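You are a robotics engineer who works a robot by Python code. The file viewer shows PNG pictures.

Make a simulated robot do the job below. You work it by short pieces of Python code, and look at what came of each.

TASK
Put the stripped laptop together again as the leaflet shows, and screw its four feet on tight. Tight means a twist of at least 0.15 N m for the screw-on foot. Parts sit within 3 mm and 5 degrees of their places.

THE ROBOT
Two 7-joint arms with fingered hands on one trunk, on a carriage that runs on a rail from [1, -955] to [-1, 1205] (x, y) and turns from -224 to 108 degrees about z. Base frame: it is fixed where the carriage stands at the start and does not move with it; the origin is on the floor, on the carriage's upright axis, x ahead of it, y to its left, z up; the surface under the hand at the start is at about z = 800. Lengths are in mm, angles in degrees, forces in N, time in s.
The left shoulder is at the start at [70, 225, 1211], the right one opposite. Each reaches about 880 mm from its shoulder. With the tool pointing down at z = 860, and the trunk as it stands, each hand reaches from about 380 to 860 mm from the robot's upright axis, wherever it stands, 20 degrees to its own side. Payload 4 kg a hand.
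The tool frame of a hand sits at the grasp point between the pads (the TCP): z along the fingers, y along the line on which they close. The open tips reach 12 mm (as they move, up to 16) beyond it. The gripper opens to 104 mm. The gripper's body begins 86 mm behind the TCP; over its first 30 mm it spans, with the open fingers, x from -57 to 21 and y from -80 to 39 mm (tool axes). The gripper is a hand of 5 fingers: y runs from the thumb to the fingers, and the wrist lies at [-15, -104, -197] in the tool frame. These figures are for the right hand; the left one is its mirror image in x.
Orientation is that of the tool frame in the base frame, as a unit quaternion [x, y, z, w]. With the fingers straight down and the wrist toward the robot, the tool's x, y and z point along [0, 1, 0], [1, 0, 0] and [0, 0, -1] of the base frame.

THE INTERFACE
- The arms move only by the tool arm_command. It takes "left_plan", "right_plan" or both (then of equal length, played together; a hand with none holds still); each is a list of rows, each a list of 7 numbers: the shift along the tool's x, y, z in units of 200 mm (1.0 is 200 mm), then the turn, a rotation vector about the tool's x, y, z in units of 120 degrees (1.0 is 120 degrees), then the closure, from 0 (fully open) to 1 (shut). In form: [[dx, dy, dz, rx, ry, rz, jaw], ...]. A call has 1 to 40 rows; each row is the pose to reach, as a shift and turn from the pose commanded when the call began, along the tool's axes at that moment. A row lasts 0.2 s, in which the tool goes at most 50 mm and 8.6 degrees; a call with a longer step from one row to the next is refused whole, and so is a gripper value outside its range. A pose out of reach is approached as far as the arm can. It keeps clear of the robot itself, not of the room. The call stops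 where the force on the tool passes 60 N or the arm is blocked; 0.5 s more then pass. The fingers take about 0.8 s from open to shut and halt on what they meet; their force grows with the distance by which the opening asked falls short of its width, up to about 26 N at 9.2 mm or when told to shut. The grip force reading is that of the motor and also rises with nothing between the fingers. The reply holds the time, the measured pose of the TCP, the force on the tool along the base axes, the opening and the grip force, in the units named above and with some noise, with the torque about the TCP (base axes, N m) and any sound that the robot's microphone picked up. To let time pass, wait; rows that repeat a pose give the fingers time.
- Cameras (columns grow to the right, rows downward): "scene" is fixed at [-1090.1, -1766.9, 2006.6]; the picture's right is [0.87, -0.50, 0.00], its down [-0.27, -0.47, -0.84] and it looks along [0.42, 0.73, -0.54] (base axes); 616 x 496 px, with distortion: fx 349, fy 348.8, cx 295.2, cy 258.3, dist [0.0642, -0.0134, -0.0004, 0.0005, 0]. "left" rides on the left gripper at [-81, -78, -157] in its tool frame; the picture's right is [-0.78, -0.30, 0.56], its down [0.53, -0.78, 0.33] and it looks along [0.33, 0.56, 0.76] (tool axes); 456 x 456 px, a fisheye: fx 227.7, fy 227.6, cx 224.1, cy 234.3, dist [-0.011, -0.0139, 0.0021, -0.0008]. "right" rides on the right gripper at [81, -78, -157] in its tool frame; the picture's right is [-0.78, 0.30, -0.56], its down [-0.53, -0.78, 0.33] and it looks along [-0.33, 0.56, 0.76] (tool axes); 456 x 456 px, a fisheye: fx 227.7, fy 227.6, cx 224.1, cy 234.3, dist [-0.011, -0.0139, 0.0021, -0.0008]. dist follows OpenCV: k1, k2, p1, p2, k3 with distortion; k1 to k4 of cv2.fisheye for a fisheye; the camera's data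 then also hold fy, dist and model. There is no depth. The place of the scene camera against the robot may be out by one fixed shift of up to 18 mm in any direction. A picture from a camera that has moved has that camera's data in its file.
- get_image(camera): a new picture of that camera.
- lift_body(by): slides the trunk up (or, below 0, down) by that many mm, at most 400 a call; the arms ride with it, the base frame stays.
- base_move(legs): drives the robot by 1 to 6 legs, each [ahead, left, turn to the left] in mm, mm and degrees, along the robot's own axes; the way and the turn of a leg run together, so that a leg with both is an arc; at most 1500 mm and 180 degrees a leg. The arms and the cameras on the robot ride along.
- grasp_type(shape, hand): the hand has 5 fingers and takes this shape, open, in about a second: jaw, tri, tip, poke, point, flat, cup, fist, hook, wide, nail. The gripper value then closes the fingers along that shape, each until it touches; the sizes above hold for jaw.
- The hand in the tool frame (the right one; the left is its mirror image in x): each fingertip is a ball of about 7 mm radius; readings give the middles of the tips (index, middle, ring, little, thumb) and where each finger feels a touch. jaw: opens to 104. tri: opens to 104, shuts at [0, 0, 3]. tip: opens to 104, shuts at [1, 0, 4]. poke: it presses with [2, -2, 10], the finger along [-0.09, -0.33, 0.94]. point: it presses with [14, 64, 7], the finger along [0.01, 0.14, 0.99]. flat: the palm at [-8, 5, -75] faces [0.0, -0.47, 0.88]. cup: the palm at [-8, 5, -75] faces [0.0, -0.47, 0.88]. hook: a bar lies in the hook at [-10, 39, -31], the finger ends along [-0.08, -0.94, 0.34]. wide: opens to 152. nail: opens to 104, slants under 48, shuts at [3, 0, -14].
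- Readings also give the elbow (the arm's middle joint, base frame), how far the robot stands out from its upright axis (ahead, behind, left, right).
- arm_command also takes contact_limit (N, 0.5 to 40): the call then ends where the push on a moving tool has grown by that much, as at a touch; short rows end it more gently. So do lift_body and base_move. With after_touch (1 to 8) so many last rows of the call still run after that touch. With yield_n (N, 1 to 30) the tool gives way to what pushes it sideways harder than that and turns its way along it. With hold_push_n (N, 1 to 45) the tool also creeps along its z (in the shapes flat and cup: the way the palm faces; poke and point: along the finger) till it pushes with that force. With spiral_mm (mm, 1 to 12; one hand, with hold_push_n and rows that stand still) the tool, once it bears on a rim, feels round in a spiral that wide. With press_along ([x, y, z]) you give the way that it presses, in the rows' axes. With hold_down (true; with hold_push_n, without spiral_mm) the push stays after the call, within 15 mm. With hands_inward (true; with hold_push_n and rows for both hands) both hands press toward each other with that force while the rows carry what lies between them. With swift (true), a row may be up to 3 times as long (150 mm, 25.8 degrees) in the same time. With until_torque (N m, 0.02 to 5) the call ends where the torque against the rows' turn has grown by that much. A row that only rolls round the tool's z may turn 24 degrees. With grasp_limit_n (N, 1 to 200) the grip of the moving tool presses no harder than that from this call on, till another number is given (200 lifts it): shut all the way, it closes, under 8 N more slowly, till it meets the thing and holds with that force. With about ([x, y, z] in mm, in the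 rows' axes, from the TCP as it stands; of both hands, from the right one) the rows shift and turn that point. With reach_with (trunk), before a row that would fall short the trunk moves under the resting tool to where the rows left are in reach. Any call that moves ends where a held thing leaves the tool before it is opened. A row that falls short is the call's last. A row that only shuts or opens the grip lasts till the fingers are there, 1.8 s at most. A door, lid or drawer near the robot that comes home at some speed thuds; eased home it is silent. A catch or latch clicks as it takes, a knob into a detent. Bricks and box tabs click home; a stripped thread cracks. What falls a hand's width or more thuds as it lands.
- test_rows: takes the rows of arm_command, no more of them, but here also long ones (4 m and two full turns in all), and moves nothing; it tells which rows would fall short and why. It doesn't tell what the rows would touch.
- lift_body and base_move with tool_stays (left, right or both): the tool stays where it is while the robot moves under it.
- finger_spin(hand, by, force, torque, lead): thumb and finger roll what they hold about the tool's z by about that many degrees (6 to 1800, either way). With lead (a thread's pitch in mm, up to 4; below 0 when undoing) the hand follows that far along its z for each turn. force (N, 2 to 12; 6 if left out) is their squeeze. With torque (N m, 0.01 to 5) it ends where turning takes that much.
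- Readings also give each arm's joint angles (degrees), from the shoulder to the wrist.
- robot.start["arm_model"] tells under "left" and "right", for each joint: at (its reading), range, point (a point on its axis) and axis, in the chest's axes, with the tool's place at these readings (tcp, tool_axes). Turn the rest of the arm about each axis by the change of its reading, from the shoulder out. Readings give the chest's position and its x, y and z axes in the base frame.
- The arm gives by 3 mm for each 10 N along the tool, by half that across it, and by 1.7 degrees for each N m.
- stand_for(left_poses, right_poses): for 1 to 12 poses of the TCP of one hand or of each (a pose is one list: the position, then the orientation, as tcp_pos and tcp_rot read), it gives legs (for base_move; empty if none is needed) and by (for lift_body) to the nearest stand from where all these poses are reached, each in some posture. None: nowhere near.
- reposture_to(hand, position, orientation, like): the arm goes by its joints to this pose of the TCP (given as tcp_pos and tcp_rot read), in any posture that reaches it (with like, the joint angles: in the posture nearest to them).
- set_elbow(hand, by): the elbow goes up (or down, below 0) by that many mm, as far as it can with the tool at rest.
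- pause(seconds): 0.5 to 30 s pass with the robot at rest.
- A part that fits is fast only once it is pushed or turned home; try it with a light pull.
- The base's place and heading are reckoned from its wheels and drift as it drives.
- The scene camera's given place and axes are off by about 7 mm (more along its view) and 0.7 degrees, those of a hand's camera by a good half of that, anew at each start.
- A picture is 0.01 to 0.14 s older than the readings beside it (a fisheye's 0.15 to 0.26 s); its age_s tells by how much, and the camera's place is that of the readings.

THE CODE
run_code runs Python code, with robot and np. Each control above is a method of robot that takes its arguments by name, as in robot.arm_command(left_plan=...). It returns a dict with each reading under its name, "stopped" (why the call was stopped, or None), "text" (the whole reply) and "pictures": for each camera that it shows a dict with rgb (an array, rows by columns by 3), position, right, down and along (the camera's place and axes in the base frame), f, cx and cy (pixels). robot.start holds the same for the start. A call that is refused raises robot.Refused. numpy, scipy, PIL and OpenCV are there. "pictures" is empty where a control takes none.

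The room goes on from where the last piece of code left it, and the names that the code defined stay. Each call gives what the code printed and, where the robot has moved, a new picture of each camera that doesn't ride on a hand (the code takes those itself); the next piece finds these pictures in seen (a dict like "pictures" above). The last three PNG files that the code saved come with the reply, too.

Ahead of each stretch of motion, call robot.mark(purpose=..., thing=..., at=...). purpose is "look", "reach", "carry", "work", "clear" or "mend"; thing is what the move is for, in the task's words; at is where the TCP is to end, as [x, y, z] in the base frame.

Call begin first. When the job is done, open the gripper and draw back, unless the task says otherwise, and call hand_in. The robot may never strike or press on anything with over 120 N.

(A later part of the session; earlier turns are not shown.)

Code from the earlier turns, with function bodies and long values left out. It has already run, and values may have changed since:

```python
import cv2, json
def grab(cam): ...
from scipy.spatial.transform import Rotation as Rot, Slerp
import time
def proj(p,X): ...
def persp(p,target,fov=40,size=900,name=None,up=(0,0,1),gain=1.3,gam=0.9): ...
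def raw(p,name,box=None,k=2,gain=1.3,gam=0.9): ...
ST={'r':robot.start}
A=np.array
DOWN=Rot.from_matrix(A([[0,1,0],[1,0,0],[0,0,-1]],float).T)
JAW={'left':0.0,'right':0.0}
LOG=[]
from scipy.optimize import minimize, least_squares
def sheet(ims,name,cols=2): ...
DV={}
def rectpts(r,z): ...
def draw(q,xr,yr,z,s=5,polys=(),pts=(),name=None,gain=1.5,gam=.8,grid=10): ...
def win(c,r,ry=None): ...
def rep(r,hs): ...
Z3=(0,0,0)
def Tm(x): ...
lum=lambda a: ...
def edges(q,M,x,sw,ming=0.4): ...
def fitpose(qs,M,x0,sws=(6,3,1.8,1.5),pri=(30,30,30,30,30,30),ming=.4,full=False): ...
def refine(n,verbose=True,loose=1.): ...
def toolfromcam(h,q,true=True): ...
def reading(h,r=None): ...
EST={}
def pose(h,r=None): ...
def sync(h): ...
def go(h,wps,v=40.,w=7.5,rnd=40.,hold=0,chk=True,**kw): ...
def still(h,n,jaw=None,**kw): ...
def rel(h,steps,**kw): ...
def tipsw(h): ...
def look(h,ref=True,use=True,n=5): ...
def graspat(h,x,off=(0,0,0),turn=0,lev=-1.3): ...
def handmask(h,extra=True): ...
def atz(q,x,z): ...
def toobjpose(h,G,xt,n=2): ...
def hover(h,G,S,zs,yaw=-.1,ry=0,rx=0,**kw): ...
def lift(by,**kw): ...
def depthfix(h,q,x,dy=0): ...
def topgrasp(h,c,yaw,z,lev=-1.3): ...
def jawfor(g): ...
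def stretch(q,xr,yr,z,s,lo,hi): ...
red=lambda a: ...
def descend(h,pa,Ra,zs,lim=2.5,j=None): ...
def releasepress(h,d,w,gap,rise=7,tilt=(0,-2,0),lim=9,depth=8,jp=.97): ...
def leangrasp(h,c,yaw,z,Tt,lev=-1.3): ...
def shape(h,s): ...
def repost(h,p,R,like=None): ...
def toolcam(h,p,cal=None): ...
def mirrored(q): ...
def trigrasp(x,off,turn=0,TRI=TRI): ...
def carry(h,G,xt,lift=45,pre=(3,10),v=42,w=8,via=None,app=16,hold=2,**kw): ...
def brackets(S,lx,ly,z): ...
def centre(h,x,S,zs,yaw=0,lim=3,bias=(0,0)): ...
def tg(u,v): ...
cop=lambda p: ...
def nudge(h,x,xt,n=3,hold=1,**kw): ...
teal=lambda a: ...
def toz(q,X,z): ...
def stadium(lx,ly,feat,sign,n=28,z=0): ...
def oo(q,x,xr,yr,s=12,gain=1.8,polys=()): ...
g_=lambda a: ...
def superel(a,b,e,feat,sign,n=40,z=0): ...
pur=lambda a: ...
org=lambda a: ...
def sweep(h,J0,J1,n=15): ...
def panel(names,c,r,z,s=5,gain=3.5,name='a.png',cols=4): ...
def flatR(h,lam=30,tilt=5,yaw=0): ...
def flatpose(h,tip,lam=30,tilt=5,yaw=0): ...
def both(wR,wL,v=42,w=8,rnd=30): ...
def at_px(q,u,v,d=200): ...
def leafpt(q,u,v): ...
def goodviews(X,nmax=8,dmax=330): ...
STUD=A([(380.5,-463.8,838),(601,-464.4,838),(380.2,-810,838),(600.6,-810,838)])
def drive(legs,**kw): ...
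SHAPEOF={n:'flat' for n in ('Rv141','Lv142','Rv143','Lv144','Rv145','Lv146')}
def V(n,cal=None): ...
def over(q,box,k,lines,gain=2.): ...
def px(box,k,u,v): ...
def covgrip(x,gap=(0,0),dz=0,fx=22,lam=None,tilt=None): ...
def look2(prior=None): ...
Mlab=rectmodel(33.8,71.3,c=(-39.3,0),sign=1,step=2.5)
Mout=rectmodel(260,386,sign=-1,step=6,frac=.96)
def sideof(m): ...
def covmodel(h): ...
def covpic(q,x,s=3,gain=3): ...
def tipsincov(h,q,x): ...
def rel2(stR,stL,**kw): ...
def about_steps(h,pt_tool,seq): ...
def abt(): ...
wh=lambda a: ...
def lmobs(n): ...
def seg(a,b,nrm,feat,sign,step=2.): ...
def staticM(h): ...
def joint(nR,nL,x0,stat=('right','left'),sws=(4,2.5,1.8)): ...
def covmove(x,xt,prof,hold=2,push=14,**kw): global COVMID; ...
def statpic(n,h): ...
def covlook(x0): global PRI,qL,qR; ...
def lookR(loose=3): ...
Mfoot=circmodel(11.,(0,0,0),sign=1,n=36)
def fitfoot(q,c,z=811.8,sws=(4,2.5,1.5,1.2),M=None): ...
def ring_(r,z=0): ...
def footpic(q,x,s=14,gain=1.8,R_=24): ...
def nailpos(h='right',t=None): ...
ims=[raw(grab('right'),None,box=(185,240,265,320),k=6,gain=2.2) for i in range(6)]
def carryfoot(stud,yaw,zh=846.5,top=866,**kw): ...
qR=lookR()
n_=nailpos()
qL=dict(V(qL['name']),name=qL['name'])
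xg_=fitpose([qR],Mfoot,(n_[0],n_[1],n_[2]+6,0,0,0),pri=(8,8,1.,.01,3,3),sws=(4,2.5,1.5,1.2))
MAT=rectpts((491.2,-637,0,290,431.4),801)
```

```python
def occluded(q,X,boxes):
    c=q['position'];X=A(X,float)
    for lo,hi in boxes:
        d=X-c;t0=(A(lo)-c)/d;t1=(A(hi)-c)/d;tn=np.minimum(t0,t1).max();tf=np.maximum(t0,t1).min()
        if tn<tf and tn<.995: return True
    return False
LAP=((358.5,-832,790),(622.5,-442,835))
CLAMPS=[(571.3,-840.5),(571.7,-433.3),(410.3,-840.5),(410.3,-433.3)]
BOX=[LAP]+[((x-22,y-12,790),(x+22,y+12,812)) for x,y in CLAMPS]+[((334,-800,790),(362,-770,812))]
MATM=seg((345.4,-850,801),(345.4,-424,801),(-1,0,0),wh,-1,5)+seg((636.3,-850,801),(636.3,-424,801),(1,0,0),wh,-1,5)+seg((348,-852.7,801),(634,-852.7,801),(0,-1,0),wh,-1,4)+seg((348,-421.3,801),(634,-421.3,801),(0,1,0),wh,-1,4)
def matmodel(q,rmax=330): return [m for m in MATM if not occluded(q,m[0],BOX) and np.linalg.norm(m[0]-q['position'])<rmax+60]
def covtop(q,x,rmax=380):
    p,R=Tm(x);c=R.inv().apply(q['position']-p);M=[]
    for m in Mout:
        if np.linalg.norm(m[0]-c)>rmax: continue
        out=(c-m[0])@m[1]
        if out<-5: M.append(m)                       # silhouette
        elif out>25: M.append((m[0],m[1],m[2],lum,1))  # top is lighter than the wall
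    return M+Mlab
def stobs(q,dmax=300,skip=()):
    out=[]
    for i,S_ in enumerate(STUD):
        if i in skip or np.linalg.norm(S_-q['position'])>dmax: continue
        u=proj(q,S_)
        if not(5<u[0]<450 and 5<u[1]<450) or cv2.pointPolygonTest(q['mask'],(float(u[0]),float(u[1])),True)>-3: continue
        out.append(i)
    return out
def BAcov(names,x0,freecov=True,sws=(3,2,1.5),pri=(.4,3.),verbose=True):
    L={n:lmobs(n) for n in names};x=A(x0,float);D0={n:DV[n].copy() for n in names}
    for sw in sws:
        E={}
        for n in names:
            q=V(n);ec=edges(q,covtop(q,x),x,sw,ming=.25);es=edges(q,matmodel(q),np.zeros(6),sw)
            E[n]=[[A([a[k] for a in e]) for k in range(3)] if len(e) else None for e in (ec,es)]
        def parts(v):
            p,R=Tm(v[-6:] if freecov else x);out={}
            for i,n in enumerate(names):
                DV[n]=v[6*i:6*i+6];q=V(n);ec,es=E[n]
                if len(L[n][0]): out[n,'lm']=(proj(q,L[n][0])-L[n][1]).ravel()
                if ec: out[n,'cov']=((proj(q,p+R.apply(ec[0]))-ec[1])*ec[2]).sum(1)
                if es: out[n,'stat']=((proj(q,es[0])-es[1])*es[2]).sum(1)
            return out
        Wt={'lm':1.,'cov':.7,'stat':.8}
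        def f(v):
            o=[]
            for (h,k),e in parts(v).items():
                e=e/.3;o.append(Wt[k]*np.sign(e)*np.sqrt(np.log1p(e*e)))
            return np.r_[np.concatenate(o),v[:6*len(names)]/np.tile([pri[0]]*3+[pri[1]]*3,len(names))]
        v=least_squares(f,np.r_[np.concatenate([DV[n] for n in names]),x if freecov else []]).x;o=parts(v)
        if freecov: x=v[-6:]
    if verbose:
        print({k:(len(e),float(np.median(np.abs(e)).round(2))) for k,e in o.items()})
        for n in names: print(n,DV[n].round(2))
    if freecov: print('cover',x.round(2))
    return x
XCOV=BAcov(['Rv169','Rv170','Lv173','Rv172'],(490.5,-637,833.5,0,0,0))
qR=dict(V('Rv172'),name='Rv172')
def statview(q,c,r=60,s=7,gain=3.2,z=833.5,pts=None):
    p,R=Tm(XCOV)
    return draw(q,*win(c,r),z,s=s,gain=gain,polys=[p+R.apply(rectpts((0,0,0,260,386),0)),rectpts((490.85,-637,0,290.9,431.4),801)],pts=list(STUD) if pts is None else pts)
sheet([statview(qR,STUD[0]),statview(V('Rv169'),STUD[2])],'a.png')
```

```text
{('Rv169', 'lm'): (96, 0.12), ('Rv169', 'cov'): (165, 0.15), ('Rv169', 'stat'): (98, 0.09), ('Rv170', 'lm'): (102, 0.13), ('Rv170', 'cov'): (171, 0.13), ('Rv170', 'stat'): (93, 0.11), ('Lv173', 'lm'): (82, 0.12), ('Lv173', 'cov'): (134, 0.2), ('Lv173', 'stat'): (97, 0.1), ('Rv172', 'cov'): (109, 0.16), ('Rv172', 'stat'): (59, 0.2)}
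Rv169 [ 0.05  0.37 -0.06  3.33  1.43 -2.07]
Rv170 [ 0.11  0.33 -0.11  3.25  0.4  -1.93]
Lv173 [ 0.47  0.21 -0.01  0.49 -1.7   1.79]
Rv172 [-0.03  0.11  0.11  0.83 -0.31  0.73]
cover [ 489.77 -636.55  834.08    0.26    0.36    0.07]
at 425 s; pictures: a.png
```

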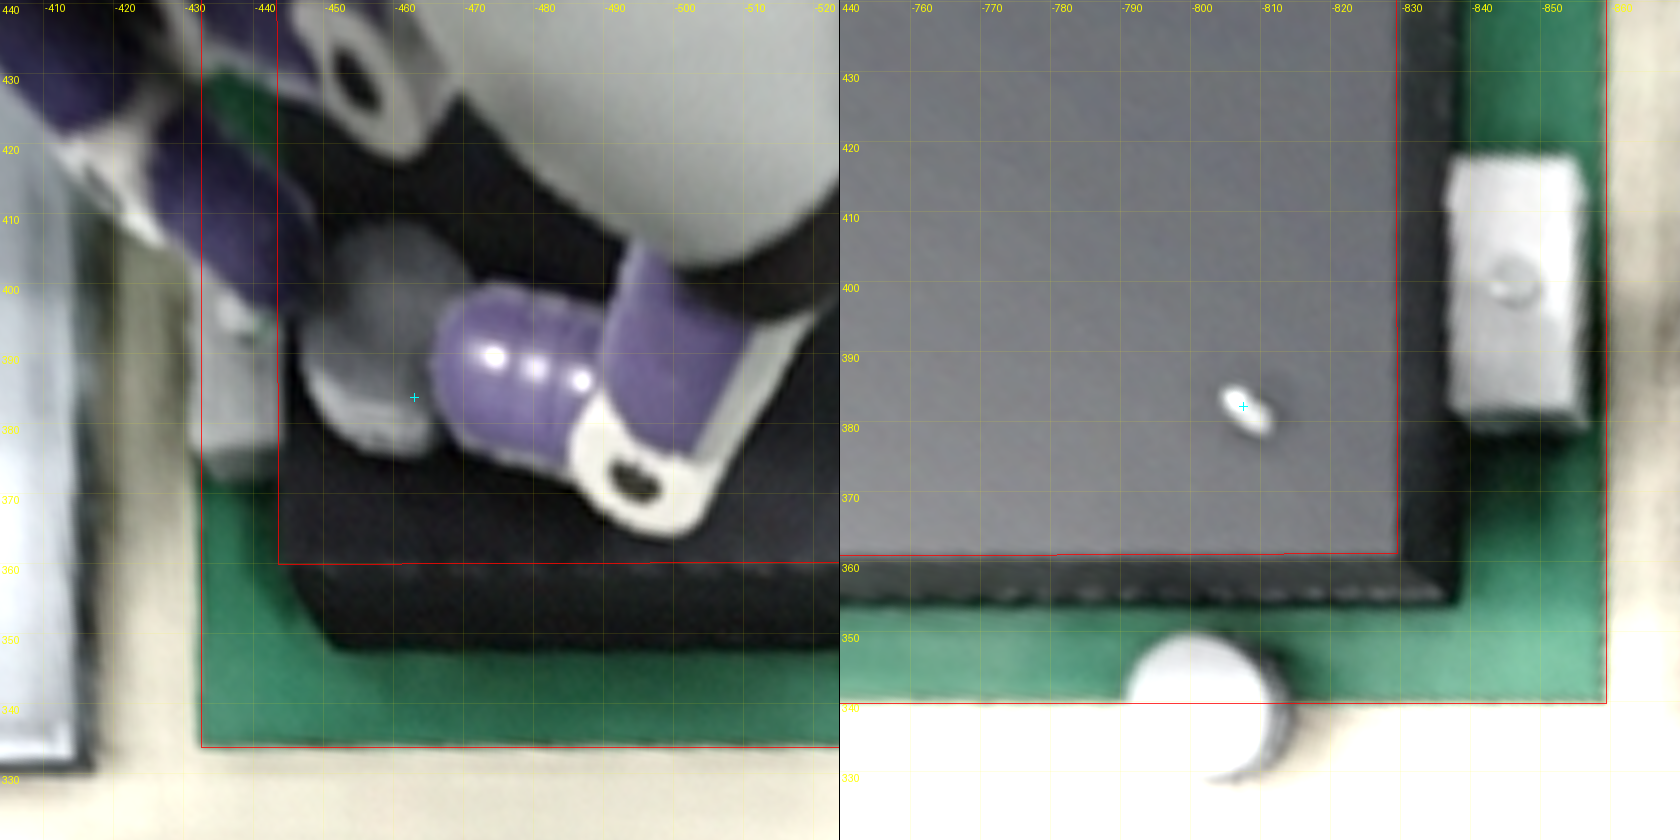

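```python
EST['right']=toolfromcam('right',qR);p,R=pose('right')
FT=A([1.8,-1.1,-9.5])
def foottop(): 
    p,R=pose('right');return p+R.apply(FT)
print(p.round(2),foottop().round(2),'reading',reading('right')[0])
d=STUD[0]-foottop();d[2]=0
z0=reading('right')[0][2]
r=rel('right',[(d+[0,0,-1.5],Z3,None)]+[(d+[0,0,-z],Z3,None) for z in np.arange(3,14,1.2)],contact_limit=2.5)
print('sank',z0-reading('right')[0][2],r['text'][-300:])
def lookF():
    q=look('right',ref=False,use=False);nm=q['name'];DV[nm]=DVLAST[0].copy();BAcov([nm],XCOV,freecov=False);DVLAST[0]=DV[nm].copy()
    q=dict(V(nm),name=nm);q['tool']=toolfromcam('right',q);EST['right']=q['tool'];print('  tool',q['tool'][0].round(2),np.round((q['tool'][1]*DOWN.inv()).as_euler('zyx',degrees=True),1));return q
DVLAST=[DV['Rv172'].copy()]
qR=lookF();print('foot top (grip model)',foottop().round(2))
xx=np.r_[foottop(),0,0,0]
sheet([footpic(qR,xx,gain=3),statview(qR,STUD[0],r=35,s=9.6)],'a.png')
```

```text
[ 381.87 -463.15  844.16] [ 379.62 -463.4   853.62] reading [ 381.3 -464.9  842.1]
t 426.5 stopped: stopped in row 5 (right hand): the force on the tool changed by as much as was asked; the commanded pose now lies on the row's line, as far along as the tool got 
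  right [ 385.  -463.4  836.8] yaw/ry/rx [59.7 -1.1  1.3] F [-0.1, -0.5, 0.8] T [0.01, -0.01, -0.01] gap 16.0 gf 3.8 J [28, 4, -63, 106, 22, -75, 11]
    right_touch [[0.2, 9.7, -7.9], None, None, None, [2.3, -12.5, -8.0]]
   jaw 1.000 index [  3.   14.8 -13.2] thumb [  1.4 -18.2 -14.5]
sank 5.300000000000068 0, 563.0]
chest position: [0.3, -614.2, 1218.9]
chest axes: [[0.9999, -0.0115, 0.0002], [0.0115, 0.9999, 0.0001], [-0.0002, -0.0001, 1.0]]
stopped in row 5 (right hand): the force on the tool changed by as much as was asked; the commanded pose now lies on the row's line, as far along as the tool got
  view Rv174 tool by camera [ 383.55 -464.12  836.86] minus tracked [-0.72 -0.36  0.03] [-0.03  0.07 -0.04]
{('Rv174', 'cov'): (105, 0.22), ('Rv174', 'stat'): (59, 0.12)}
Rv174 [ 0.44  0.42  0.1   2.05 -2.39  1.16]
  tool [ 384.65 -463.    837.04] [59.6 -0.5  0.8]
foot top (grip model) [ 382.46 -463.17  846.52]
at 426 s; pictures: scene, a.png
```

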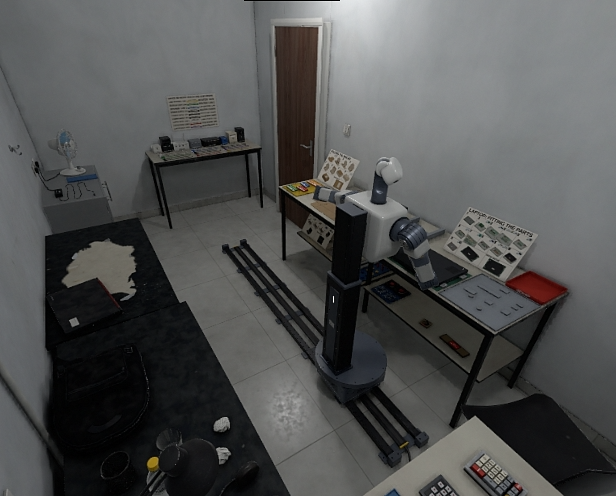

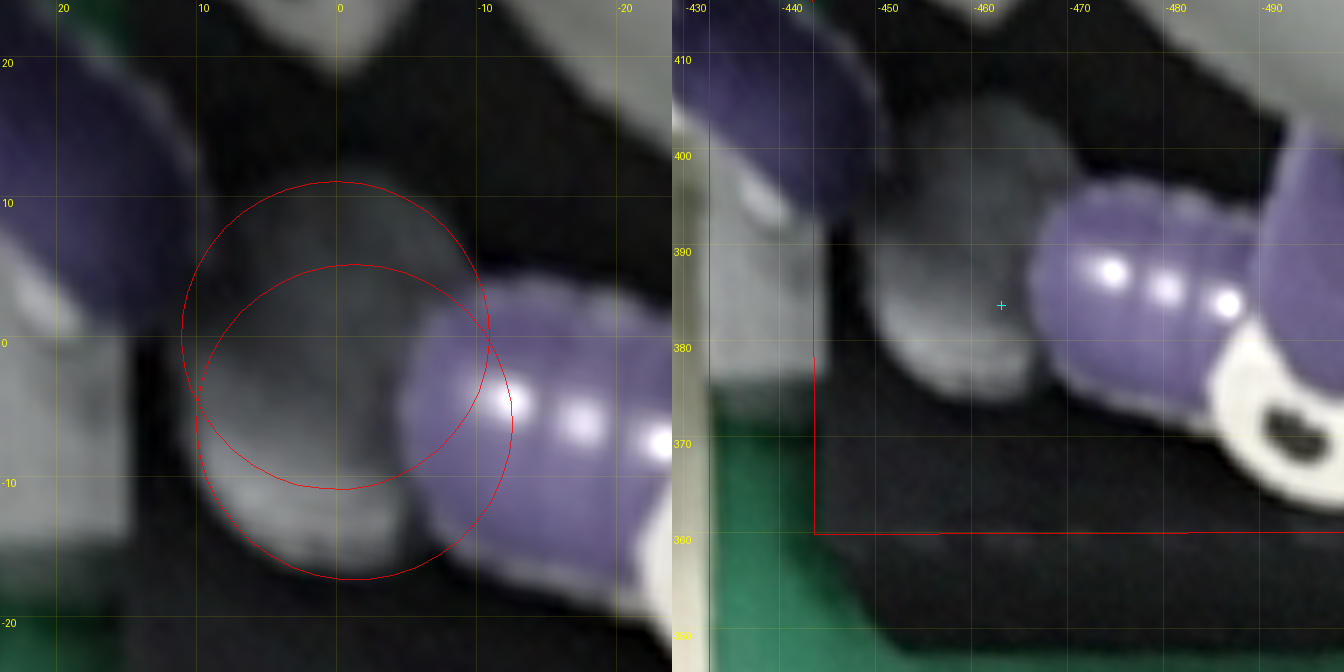

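```python
z0=reading('right')[0][2]
d=STUD[0]-foottop();d[2]=0
r=rel('right',[(d*k,Z3,None) for k in (.5,1,1.2,1.2,1.2,1.2)],hold_push_n=2)
print('sank',z0-reading('right')[0][2],r['text'][-200:])
qR=lookF();print('foot top (grip model)',foottop().round(2))
xx=np.r_[foottop(),0,0,0]
sheet([footpic(qR,xx,gain=3),statview(qR,STUD[0],r=35,s=9.6)],'a.png')
```

```text
t 427.8 stopped: None 
  right [ 382.6 -464.8  833.6] yaw/ry/rx [59.7 -1.1  1.3] F [0.0, -0.6, 1.1] T [0.01, 0.0, 0.0] gap 17.3 gf 3.0 J [28, 4, -64, 106, 21, -75, 11]
    right_mean force [0.27, -0.24, 0.4]
    right_touch [[0.0, 10.7, -7.8], None, None, None, [3.1, -13.3, -9.1]]
   jaw 1.000 index [  3.   14.8 -13.2] thumb [  1.4 -17.3 -15.2]
sank 3.199999999999932 heading: [-0.8, -615.6, -0.8]
stands out: [531.0, 228.0, 2040.0, 563.0]
chest position: [0.3, -614.3, 1219.0]
chest axes: [[0.9999, -0.0116, 0.0002], [0.0116, 0.9999, 0.0002], [-0.0002, -0.0001, 1.0]]
  view Rv175 tool by camera [ 382.13 -465.31  834.92] minus tracked [-0.24 -0.26  0.66] [ 0.01  0.04 -0.04]
{('Rv175', 'cov'): (102, 0.22), ('Rv175', 'stat'): (61, 0.2)}
Rv175 [ 0.29  0.05  0.22  0.17 -1.97  1.39]
  tool [ 382.87 -463.92  834.5 ] [59.7 -1.   0.9]
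foot top (grip model) [ 380.6  -464.11  843.96]
at 428 s; pictures: scene, a.png
```

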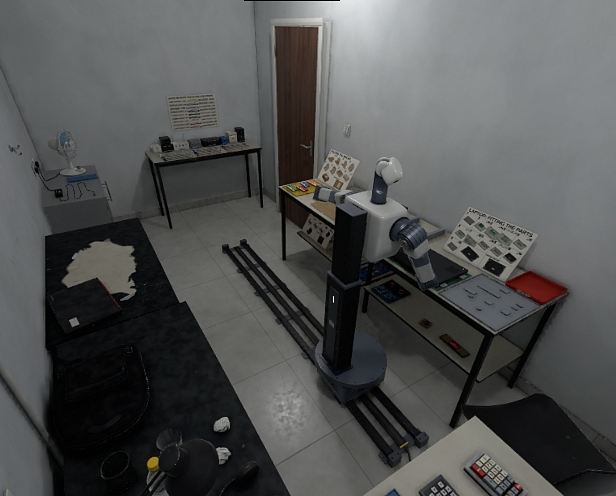

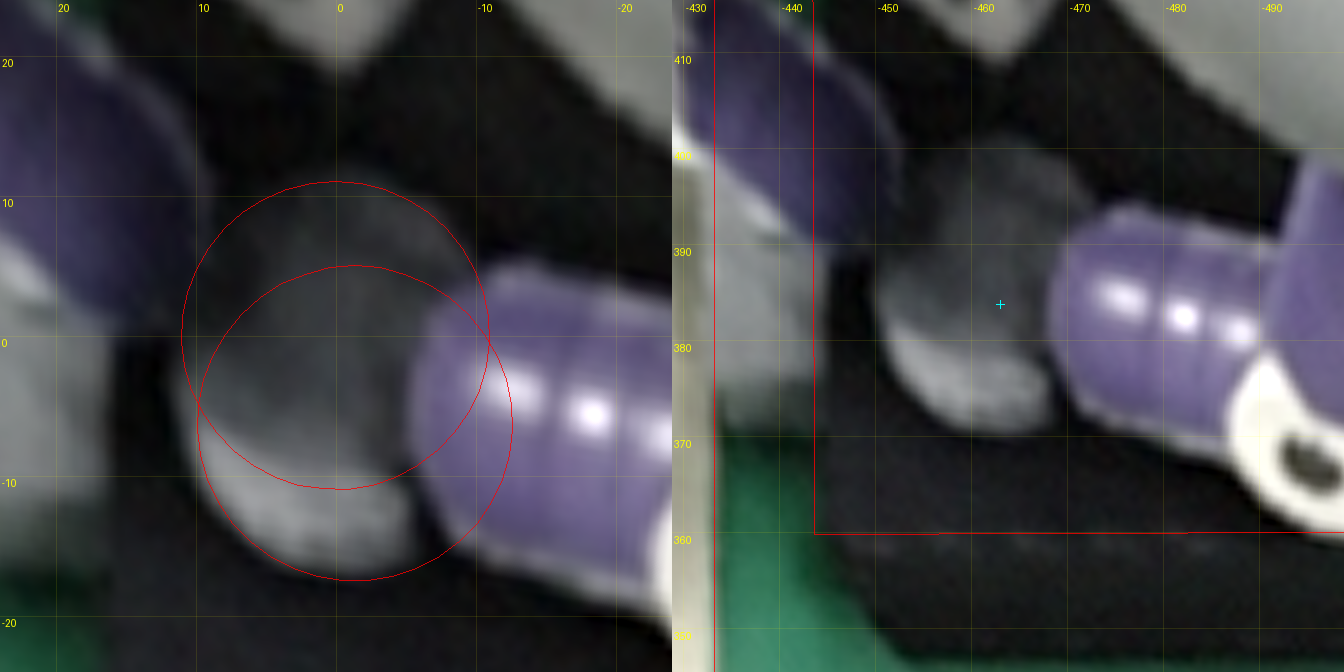

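```python
z0=reading('right')[0][2]
r=still('right',5,hold_push_n=3)
print('sank',z0-reading('right')[0][2],r['text'][-200:])
qR=lookF();print('foot top (grip model)',foottop().round(2))
xx=np.r_[STUD[0][:2],845,0,0,0]
sheet([footpic(qR,xx,gain=3),raw(qR,None,box=(185,240,265,320),k=8,gain=3)],'a.png')
```

```text
t 429.0 stopped: None 
  right [ 381.6 -465.7  834.1] yaw/ry/rx [59.6 -0.9  1.3] F [-0.1, -2.3, 3.4] T [-0.02, 0.06, 0.04] gap 17.0 gf 6.5 J [28, 4, -64, 106, 21, -75, 11]
    right_mean force [-0.16, -1.11, 3.14]
    right_touch [[-1.5, 10.9, -8.0], None, None, None, [1.8, -12.8, -9.2]]
   jaw 1.000 index [  3.   15.2 -13.8] thumb [  1.4 -17.3 -15.2]
sank -0.5 heading: [-0.8, -615.6, -0.8]
stands out: [531.0, 228.0, 2040.0, 563.0]
chest position: [1.0, -614.3, 1219.7]
chest axes: [[0.9999, -0.0116, 0.0003], [0.0116, 0.9999, 0.0003], [-0.0003, -0.0003, 1.0]]
  view Rv176 tool by camera [ 381.92 -465.89  835.04] minus tracked [ 0.16 -0.09  0.47] [-0.05  0.02  0.03]
{('Rv176', 'cov'): (97, 0.23), ('Rv176', 'stat'): (62, 0.12)}
Rv176 [ 0.25  0.13  0.19  0.25 -1.78  1.38]
  tool [ 382.54 -464.55  834.47] [59.7 -0.8  0.9]
foot top (grip model) [ 380.29 -464.74  843.94]
at 429 s; pictures: scene, a.png
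```

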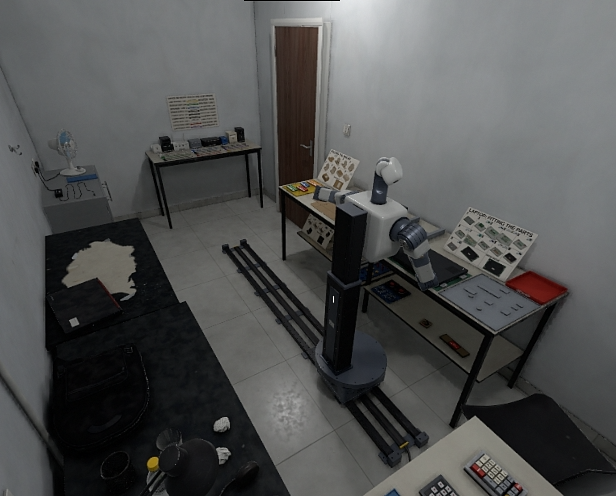

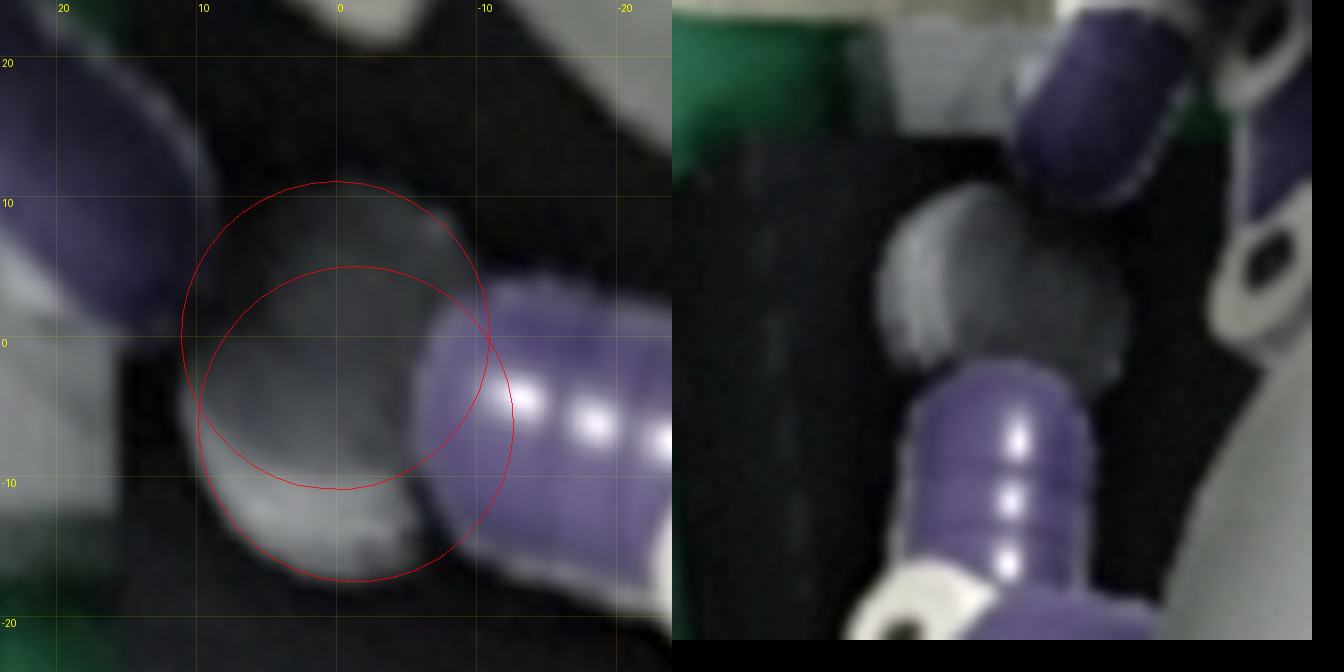

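```python
def spin(by,lead=None,force=6,torque=.22):
    kw={} if lead is None else {'lead':lead}
    if torque: kw['torque']=torque
    r=robot.finger_spin(hand='right',by=by,force=force,**kw);ST['r']=r;LOG.append(r['text']);rep(r,['right']);sync('right')
    JAW['right']=jawfor(r['right_finger_gap']);print(r['right_fingertips']);return r
robot.mark(purpose='work',thing='foot',at=[float(v) for v in pose('right')[0]+[0,0,-4]])
r=spin(360,lead=3)
print(r['text'])
qR=lookF()
sheet([footpic(qR,xx,gain=3),raw(qR,None,box=(185,240,265,320),k=8,gain=3)],'a.png')
```

```text
t 453.4 stopped: None ['fingers rolled: 360.0', 'strokes: 12']
  right [ 382.  -464.2  829.5] yaw/ry/rx [59.7 -0.9  1.3] F [-0.6, 0.4, 0.1] T [0.0, 0.01, -0.01] gap 23.8 gf 0.0 J [28, 5, -64, 106, 21, -74, 11]
[[8.6, 18.7, -12.2], [-8.5, -3.5, -51.0], [-25.1, -5.6, -58.7], [-36.4, -6.6, -64.2], [-4.5, -19.7, -14.9]]
clock: 453.4
left_tcp_pos: [470.2, -365.4, 923.1]
left_tcp_rot: [0.188, 0.846, -0.423, 0.265]
left_wrist_force: [0.7, 0.3, 0.3]
left_torque: [0.0, 0.0, 0.02]
left_finger_gap: 0.0
left_grasp_force: 0.0
left_shape: flat
left_fingertips: [[-11.5, 96.1, -23.9], [10.5, 106.1, -20.7], [32.8, 98.1, -23.5], [55.0, 76.6, -36.2], [-41.6, 57.1, -47.3]]
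left_joint angles: [6.2, 77.5, -28.7, 126.9, 52.6, -42.6, 128.7]
left_elbow: [105.0, -57.7, 1137.4]
right_tcp_pos: [382.0, -464.2, 829.5]
right_tcp_rot: [0.261, 0.965, 0.013, 0.005]
right_wrist_force: [-0.6, 0.4, 0.1]
right_torque: [0.0, 0.01, -0.01]
right_finger_gap: 23.8
right_grasp_force: 0.0
right_shape: nail
right_fingertips: [[8.6, 18.7, -12.2], [-8.5, -3.5, -51.0], [-25.1, -5.6, -58.7], [-36.4, -6.6, -64.2], [-4.5, -19.7, -14.9]]
right_joint angles: [27.6, 4.6, -63.7, 105.6, 21.0, -74.2, 11.2]
right_elbow: [233.6, -853.7, 918.6]
trunk travel left (down, up): [-714.0, 226.0]
robot x, y, heading: [-0.8, -615.6, -0.8]
stands out: [531.0, 228.0, 2040.0, 563.0]
chest position: [1.3, -614.0, 1219.7]
chest axes: [[0.9999, -0.0115, 0.0], [0.0115, 0.9999, 0.0], [0.0, 0.0, 1.0]]
fingers rolled: 360.0
strokes: 12
  view Rv177 tool by camera [ 381.81 -465.    831.5 ] minus tracked [-0.1 -0.4  1. ] [-0.02  0.01 -0.07]
{('Rv177', 'cov'): (99, 0.2), ('Rv177', 'stat'): (59, 0.12)}
Rv177 [ 0.3   0.12  0.25  0.38 -1.68  1.76]
  tool [ 382.81 -463.79  830.7 ] [59.7 -0.9  0.9]
at 453 s; pictures: scene, a.png
```

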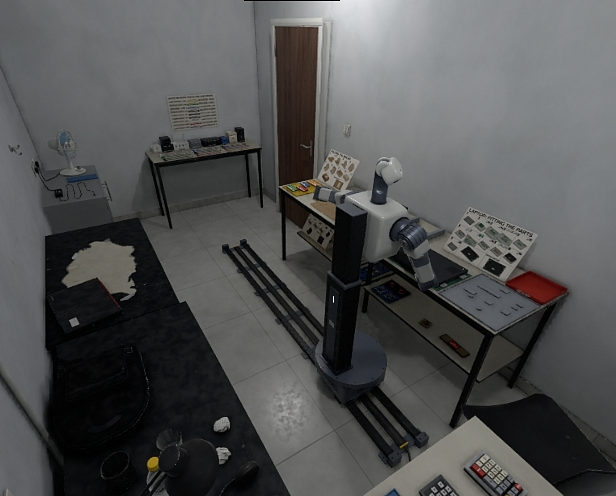

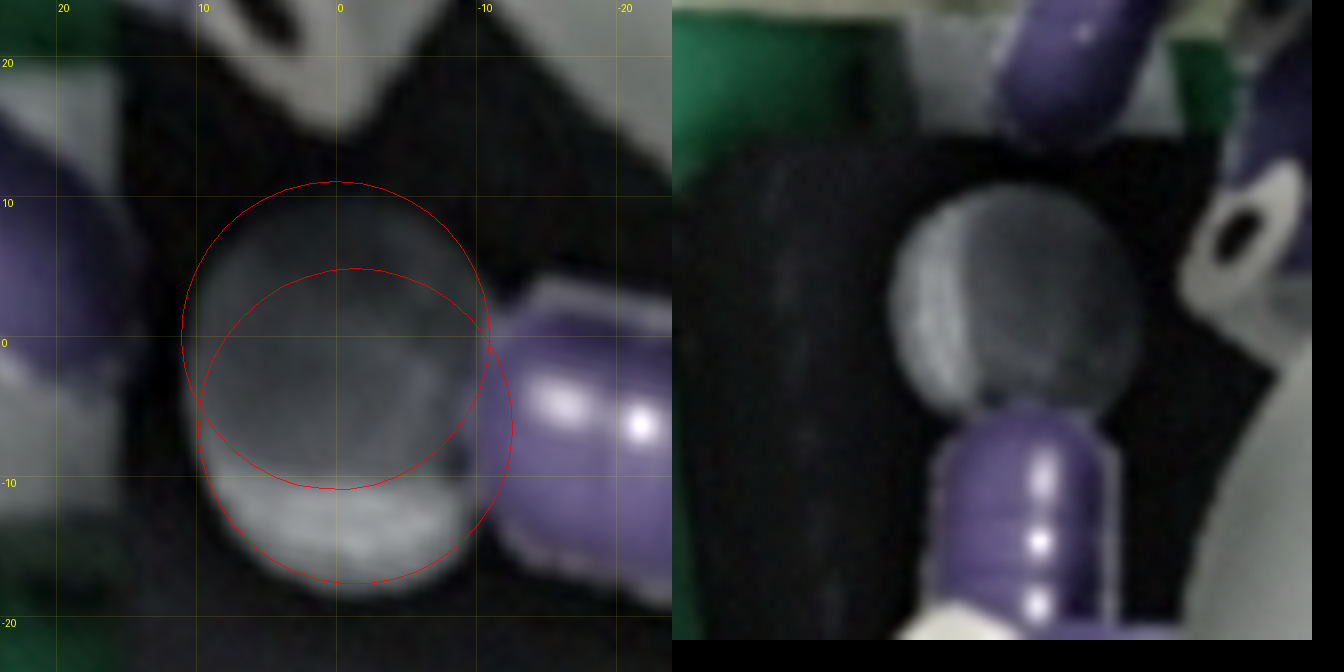

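```python
r=spin(840,lead=.7,force=8)
print(r['text'][-400:])
qR=lookF()
sheet([footpic(qR,xx,gain=3),raw(qR,None,box=(185,240,265,320),k=8,gain=3)],'a.png')
```

```text
t 517.5 stopped: the twist at the wrist rose to the torque asked for ['fingers rolled: 829.0', 'strokes: 25', 'stopped: the twist at the wrist rose to the torque asked for']
  right [ 383.4 -465.5  833.8] yaw/ry/rx [60.5 -0.7  1. ] F [-0.1, 0.1, -0.6] T [0.01, -0.03, -0.01] gap 40.5 gf 0.1 J [28, 4, -63, 106, 22, -75, 10]
[[0.8, 26.4, -12.6], [-8.8, -3.8, -46.7], [-25.5, -6.9, -56.1], [-36.2, -7.6, -62.3], [1.1, -27.9, -15.3]]
2.0, -75.0, 10.1]
right_elbow: [236.0, -847.9, 924.6]
trunk travel left (down, up): [-714.0, 226.0]
robot x, y, heading: [-0.8, -615.6, -0.8]
stands out: [531.0, 228.0, 2040.0, 563.0]
chest position: [1.5, -613.9, 1219.7]
chest axes: [[0.9999, -0.0116, -0.0002], [0.0116, 0.9999, 0.0], [0.0002, 0.0, 1.0]]
fingers rolled: 829.0
strokes: 25
stopped: the twist at the wrist rose to the torque asked for
  view Rv178 tool by camera [ 383.18 -464.75  835.97] minus tracked [-0.11  0.38  1.09] [-0.03 -0.05  0.06]
{('Rv178', 'cov'): (63, 0.33), ('Rv178', 'stat'): (59, 0.44)}
Rv178 [ 0.62  0.1  -0.02 -0.2  -2.27 -0.23]
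  tool [ 382.36 -464.56  836.28] [60.3 -0.7  0.4]
at 518 s; pictures: scene, a.png
```

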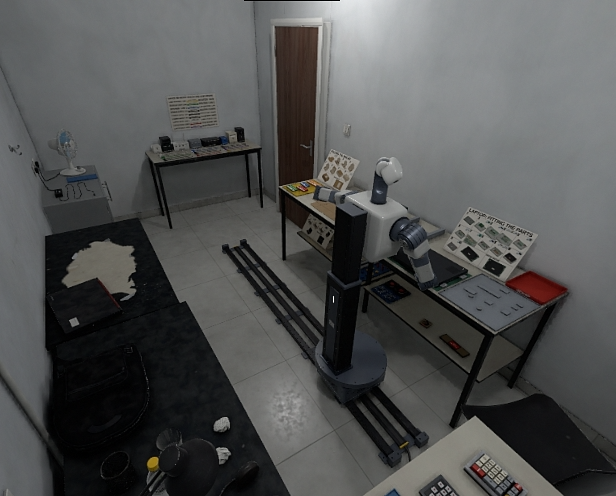

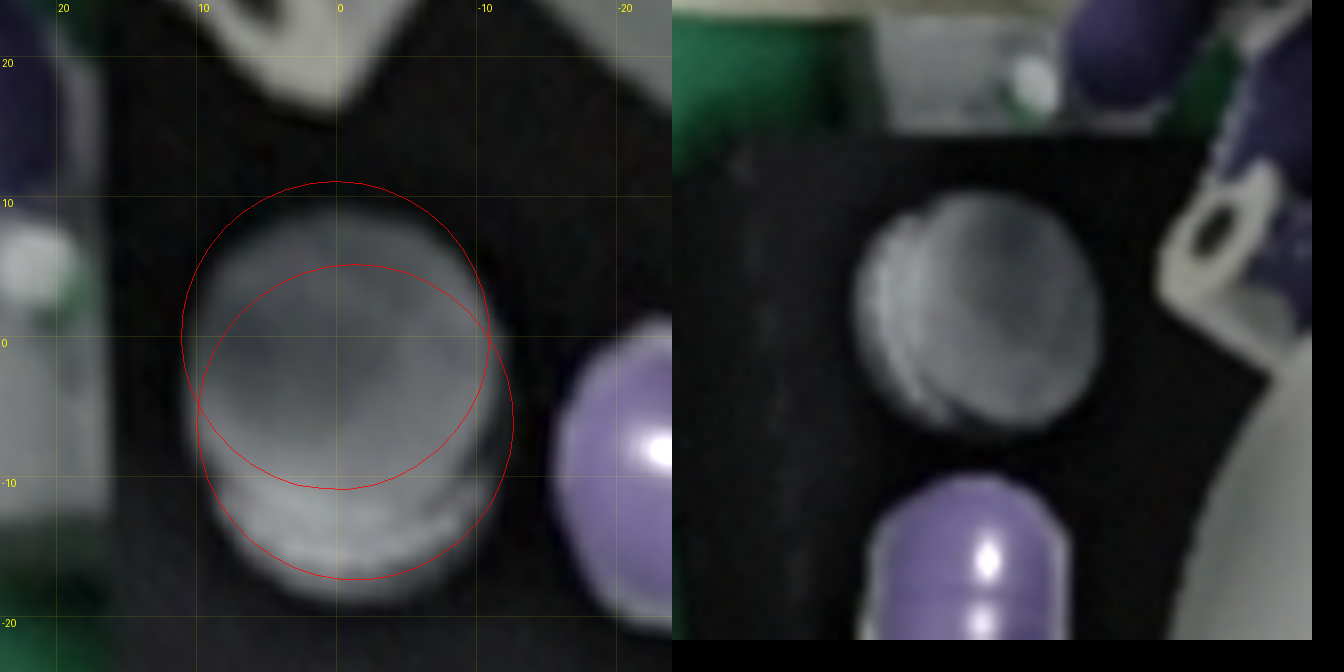

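```python
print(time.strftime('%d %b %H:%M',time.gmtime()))
sync('right')
def reachfoot(c,yaw,zh=816.,top=862,gap=35,via=None):
    pT,RT=topgrasp('right',c[:2],yaw,zh);p,R=pose('right')
    robot.mark(purpose='reach',thing='foot',at=[float(v) for v in pT+[0,0,805-zh]])
    u=pT-p;u[2]=0;L=np.linalg.norm(u);u/=L;sl=Slerp([0,1],Rot.concatenate([R,RT]));j=jawfor(gap)
    a=p+u*min(10,L*.1);a[2]=top-6.2;b=pT-u*min(22,L*.3);b[2]=top-12
    return go('right',[(a,sl(.02)),(b,sl(.97),j),(pT+[0,0,12],RT,j),(pT,RT,j)],v=42,w=8,rnd=25,hold=3,grasp_limit_n=6)
xf=fitfoot(V('Rv169'),(458,-972));xf2=fitpose([V(n) for n in ('Rv47','Rv130','Rv129','Rv46','Rv165')],Mfoot,(458,-972,811.8,0,0,0),pri=(5,5,5,.01,.01,.01),sws=(4,3,2,1.2))
r=reachfoot(xf2,75)
qR=lookR();xf=fitfoot(qR,xf2)
print('nail',nailpos().round(2),'foot',xf[:3].round(2))
qL=look('left',ref=False,use=False);SHAPEOF[qL['name']]='flat';DV[qL['name']]=DV['Lv173'].copy();qL=dict(V(qL['name']),name=qL['name'])
sheet([footpic(qR,xf),raw(qR,None,box=(120,170,300,350),k=4,gain=1.8)],'a.png')
x1_=fitpose([qL,V('Rv178')],Mfoot,(380.5,-463.8,842,0,0,0),pri=(5,5,5,.01,.01,.01),sws=(3,2,1.2))
sheet([footpic(qL,x1_,gain=2.5),footpic(V('Rv178'),x1_,gain=2.5)],'b.png')
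```

```text
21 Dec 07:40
Traceback (most recent call last):
  File "code234", line 3, in fitfoot
    return fitpose([q],M or Mfoot,(c[0],c[1],z,0,0,0),pri=(8,8,.01,.01,.01,.01),sws=sws)
  File "code34", line 37, in fitpose
    x=least_squares(rr,x).x
      ~~~~~~~~~~~~~^^^^^^
  File "code34", line 36, in rr
    e=res(x)/fs;return np.r_[np.sign(e)*np.sqrt(np.log1p(e*e))*.5,(x-x0)/A(pri)]
      ~~~^^^
  File "code34", line 33, in res
    p,R=Tm(x);return np.concatenate([((proj(q,p+R.apply(P0))-U)*Nn).sum(1) for q,P0,U,Nn in E])
                     ~~~~~~~~~~~~~~^^^^^^^^^^^^^^^^^^^^^^^^^^^^^^^^^^^^^^^^^^^^^^^^^^^^^^^^^^^^
ValueError: need at least one array to concatenate
at 518 s; pictures: none, as the robot has not moved
```

```python
xf2=fitpose([V(n) for n in ('Rv47','Rv130','Rv129','Rv46','Rv165')],Mfoot,(458,-972,811.8,0,0,0),pri=(5,5,5,.01,.01,.01),sws=(4,3,2,1.2))
assert np.hypot(xf2[0]-458,xf2[1]+972)<6
r=reachfoot(xf2,75)
qR=lookR();xf=fitfoot(qR,xf2)
print('nail',nailpos().round(2),'foot',xf[:3].round(2))
qL=look('left',ref=False,use=False);SHAPEOF[qL['name']]='flat';DV[qL['name']]=DV['Lv173'].copy();qL=dict(V(qL['name']),name=qL['name'])
sheet([footpic(qR,xf),raw(qR,None,box=(120,170,300,350),k=4,gain=1.8)],'a.png')
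x1_=fitpose([qL,V('Rv178')],Mfoot,(380.5,-463.8,842,0,0,0),pri=(5,5,5,.01,.01,.01),sws=(3,2,1.2))
sheet([footpic(qL,x1_,gain=2.5),footpic(V('Rv178'),x1_,gain=2.5)],'b.png')
```

```text
fit [ 460.4  -973.15  812.74    0.     -0.     -0.  ] n 180 med 0.25 inl 0.89
t 521.2 stopped: None 
  right [ 465.7 -971.1  809.4] yaw/ry/rx [75.4 -0.4  1.3] F [0.1, 0.9, -0.7] T [-0.02, 0.01, -0.03] gap 35.8 gf 0.0 J [20, 61, -32, 88, 100, -66, -73]
    right_mean force [0.14, 0.13, -0.28]
   jaw 0.662 index [  2.2  24.7 -13.2] thumb [  1.4 -26.4 -15.2]
  view Rv179 tool by camera [ 464.82 -970.48  808.83] minus tracked [ 1.61  2.24 -1.  ] [0.04 0.07 0.47]
refine Rv179 [ 0.07 -0.05 -0.14  0.78  1.4  -0.39] n 35 base 2 med 0.24 base med 0.47
  tool [ 465.83 -972.03  809.07] [75.3 -0.2  1.3]
fit [ 461.15 -972.53  811.8    -0.     -0.      0.  ] n 36 med 0.11 inl 1.00
nail [ 463.04 -972.48  815.25] foot [ 461.15 -972.53  811.8 ]
  view Lv180 tool by camera [ 469.99 -364.05  923.12] minus tracked [-0.01  0.95  3.12] [-0.03  0.1   0.07]
fit [ 380.54 -464.02  842.33   -0.     -0.      0.  ] n 71 med 0.24 inl 0.86
at 521 s; pictures: scene, a.png, b.png
```

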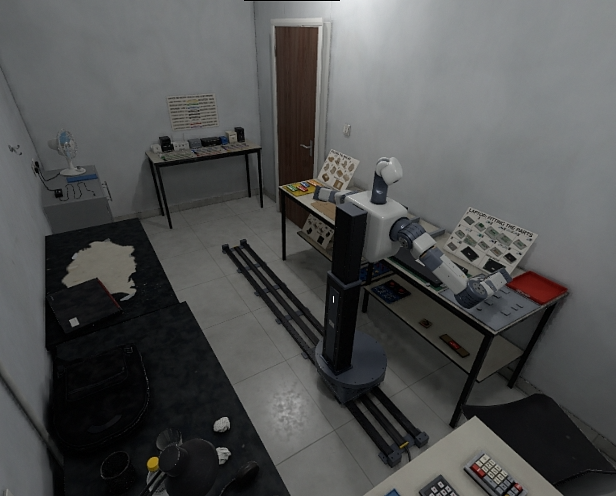

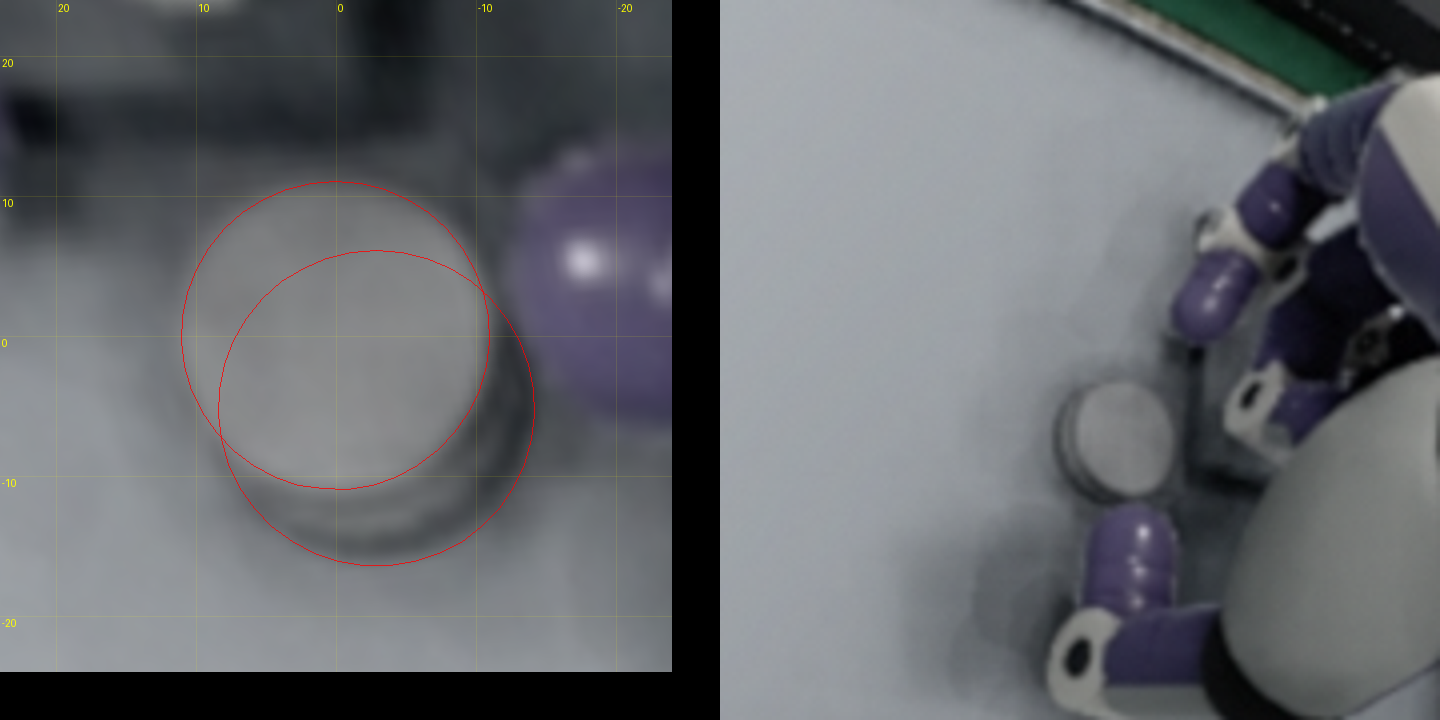

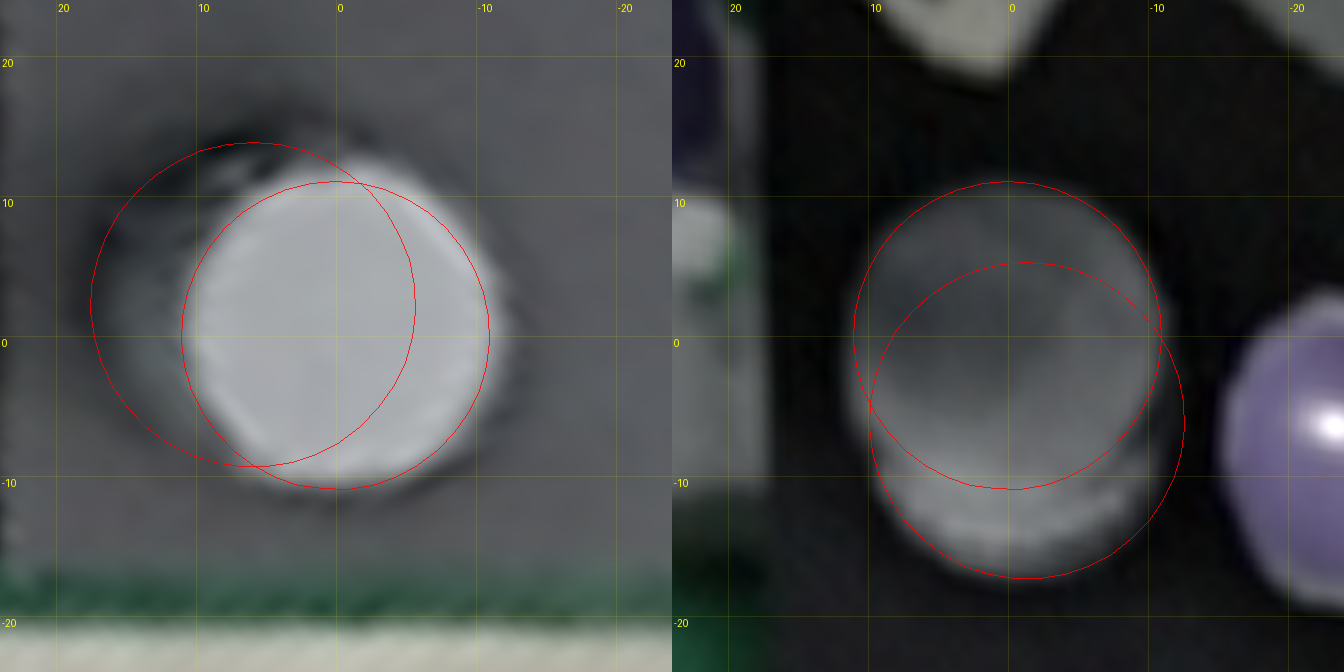

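```python
def pickfoot(xf,z=805.):
    d=A([xf[0],xf[1],z])-nailpos();r0=reading('right')[0]
    r=rel('right',[(d*[1,1,.4],Z3,None),(d*[1,1,.75],Z3,None),(d,Z3,None)],contact_limit=3)
    r=rel('right',[(Z3,Z3,1.)],grasp_limit_n=7)
    print('moved',(reading('right')[0]-r0).round(1),'asked',d.round(1));return r
r=pickfoot(xf)
qR=lookR();p,R=pose('right');print('foot top in tool (if it stayed)',R.inv().apply(xf[:3]-p).round(2))
xq=fitfoot(qR,xf,sws=(3,2,1.2));print('foot top in tool (seen)',R.inv().apply(xq[:3]-p).round(2))
sheet([footpic(qR,xq),raw(qR,None,box=(185,240,265,320),k=8,gain=2)],'a.png')
```

```text
t 522.3 stopped: None 
  right [ 461.5 -970.7  798.4] yaw/ry/rx [75.4 -0.4  1.3] F [0.6, -0.4, -0.1] T [0.03, 0.0, 0.0] gap 35.8 gf 0.2 J [19, 60, -32, 88, 100, -66, -74]
   jaw 0.662 index [  2.2  24.7 -13.2] thumb [  1.4 -26.4 -15.2]
t 523.8 stopped: None 
  right [ 461.8 -971.2  798.8] yaw/ry/rx [75.4 -0.5  1.2] F [-0.2, -0.4, 1.7] T [-0.02, -0.03, 0.02] gap 17.1 gf 7.0 J [19, 60, -32, 88, 100, -66, -74]
    right_mean force [0.02, -0.22, 0.27]
    right_touch [[1.7, 9.7, -10.3], None, None, None, [1.8, -11.3, -11.0]]
   jaw 1.000 index [  3.6  14.  -13.3] thumb [  1.7 -17.9 -14.7]
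moved [ -3.9  -0.1 -10.6] asked [ -1.9  -0.  -10.2]
  view Rv181 tool by camera [ 463.17 -971.41  799.53] minus tracked [-0.77  0.67  0.71] [-0.03 -0.2   0.1 ]
refine Rv181 [ 0.2   0.09 -0.13 -0.67  0.85 -0.14] n 34 base 2 med 0.22 base med 0.25
  tool [ 462.68 -972.89  798.64] [75.2 -0.3  1.2]
foot top in tool (if it stayed) [  1.57   0.24 -13.16]
fit [ 460.62 -972.81  811.8     0.     -0.     -0.  ] n 33 med 0.30 inl 0.82
foot top in tool (seen) [  2.    -0.18 -13.17]
at 524 s; pictures: scene, a.png
```

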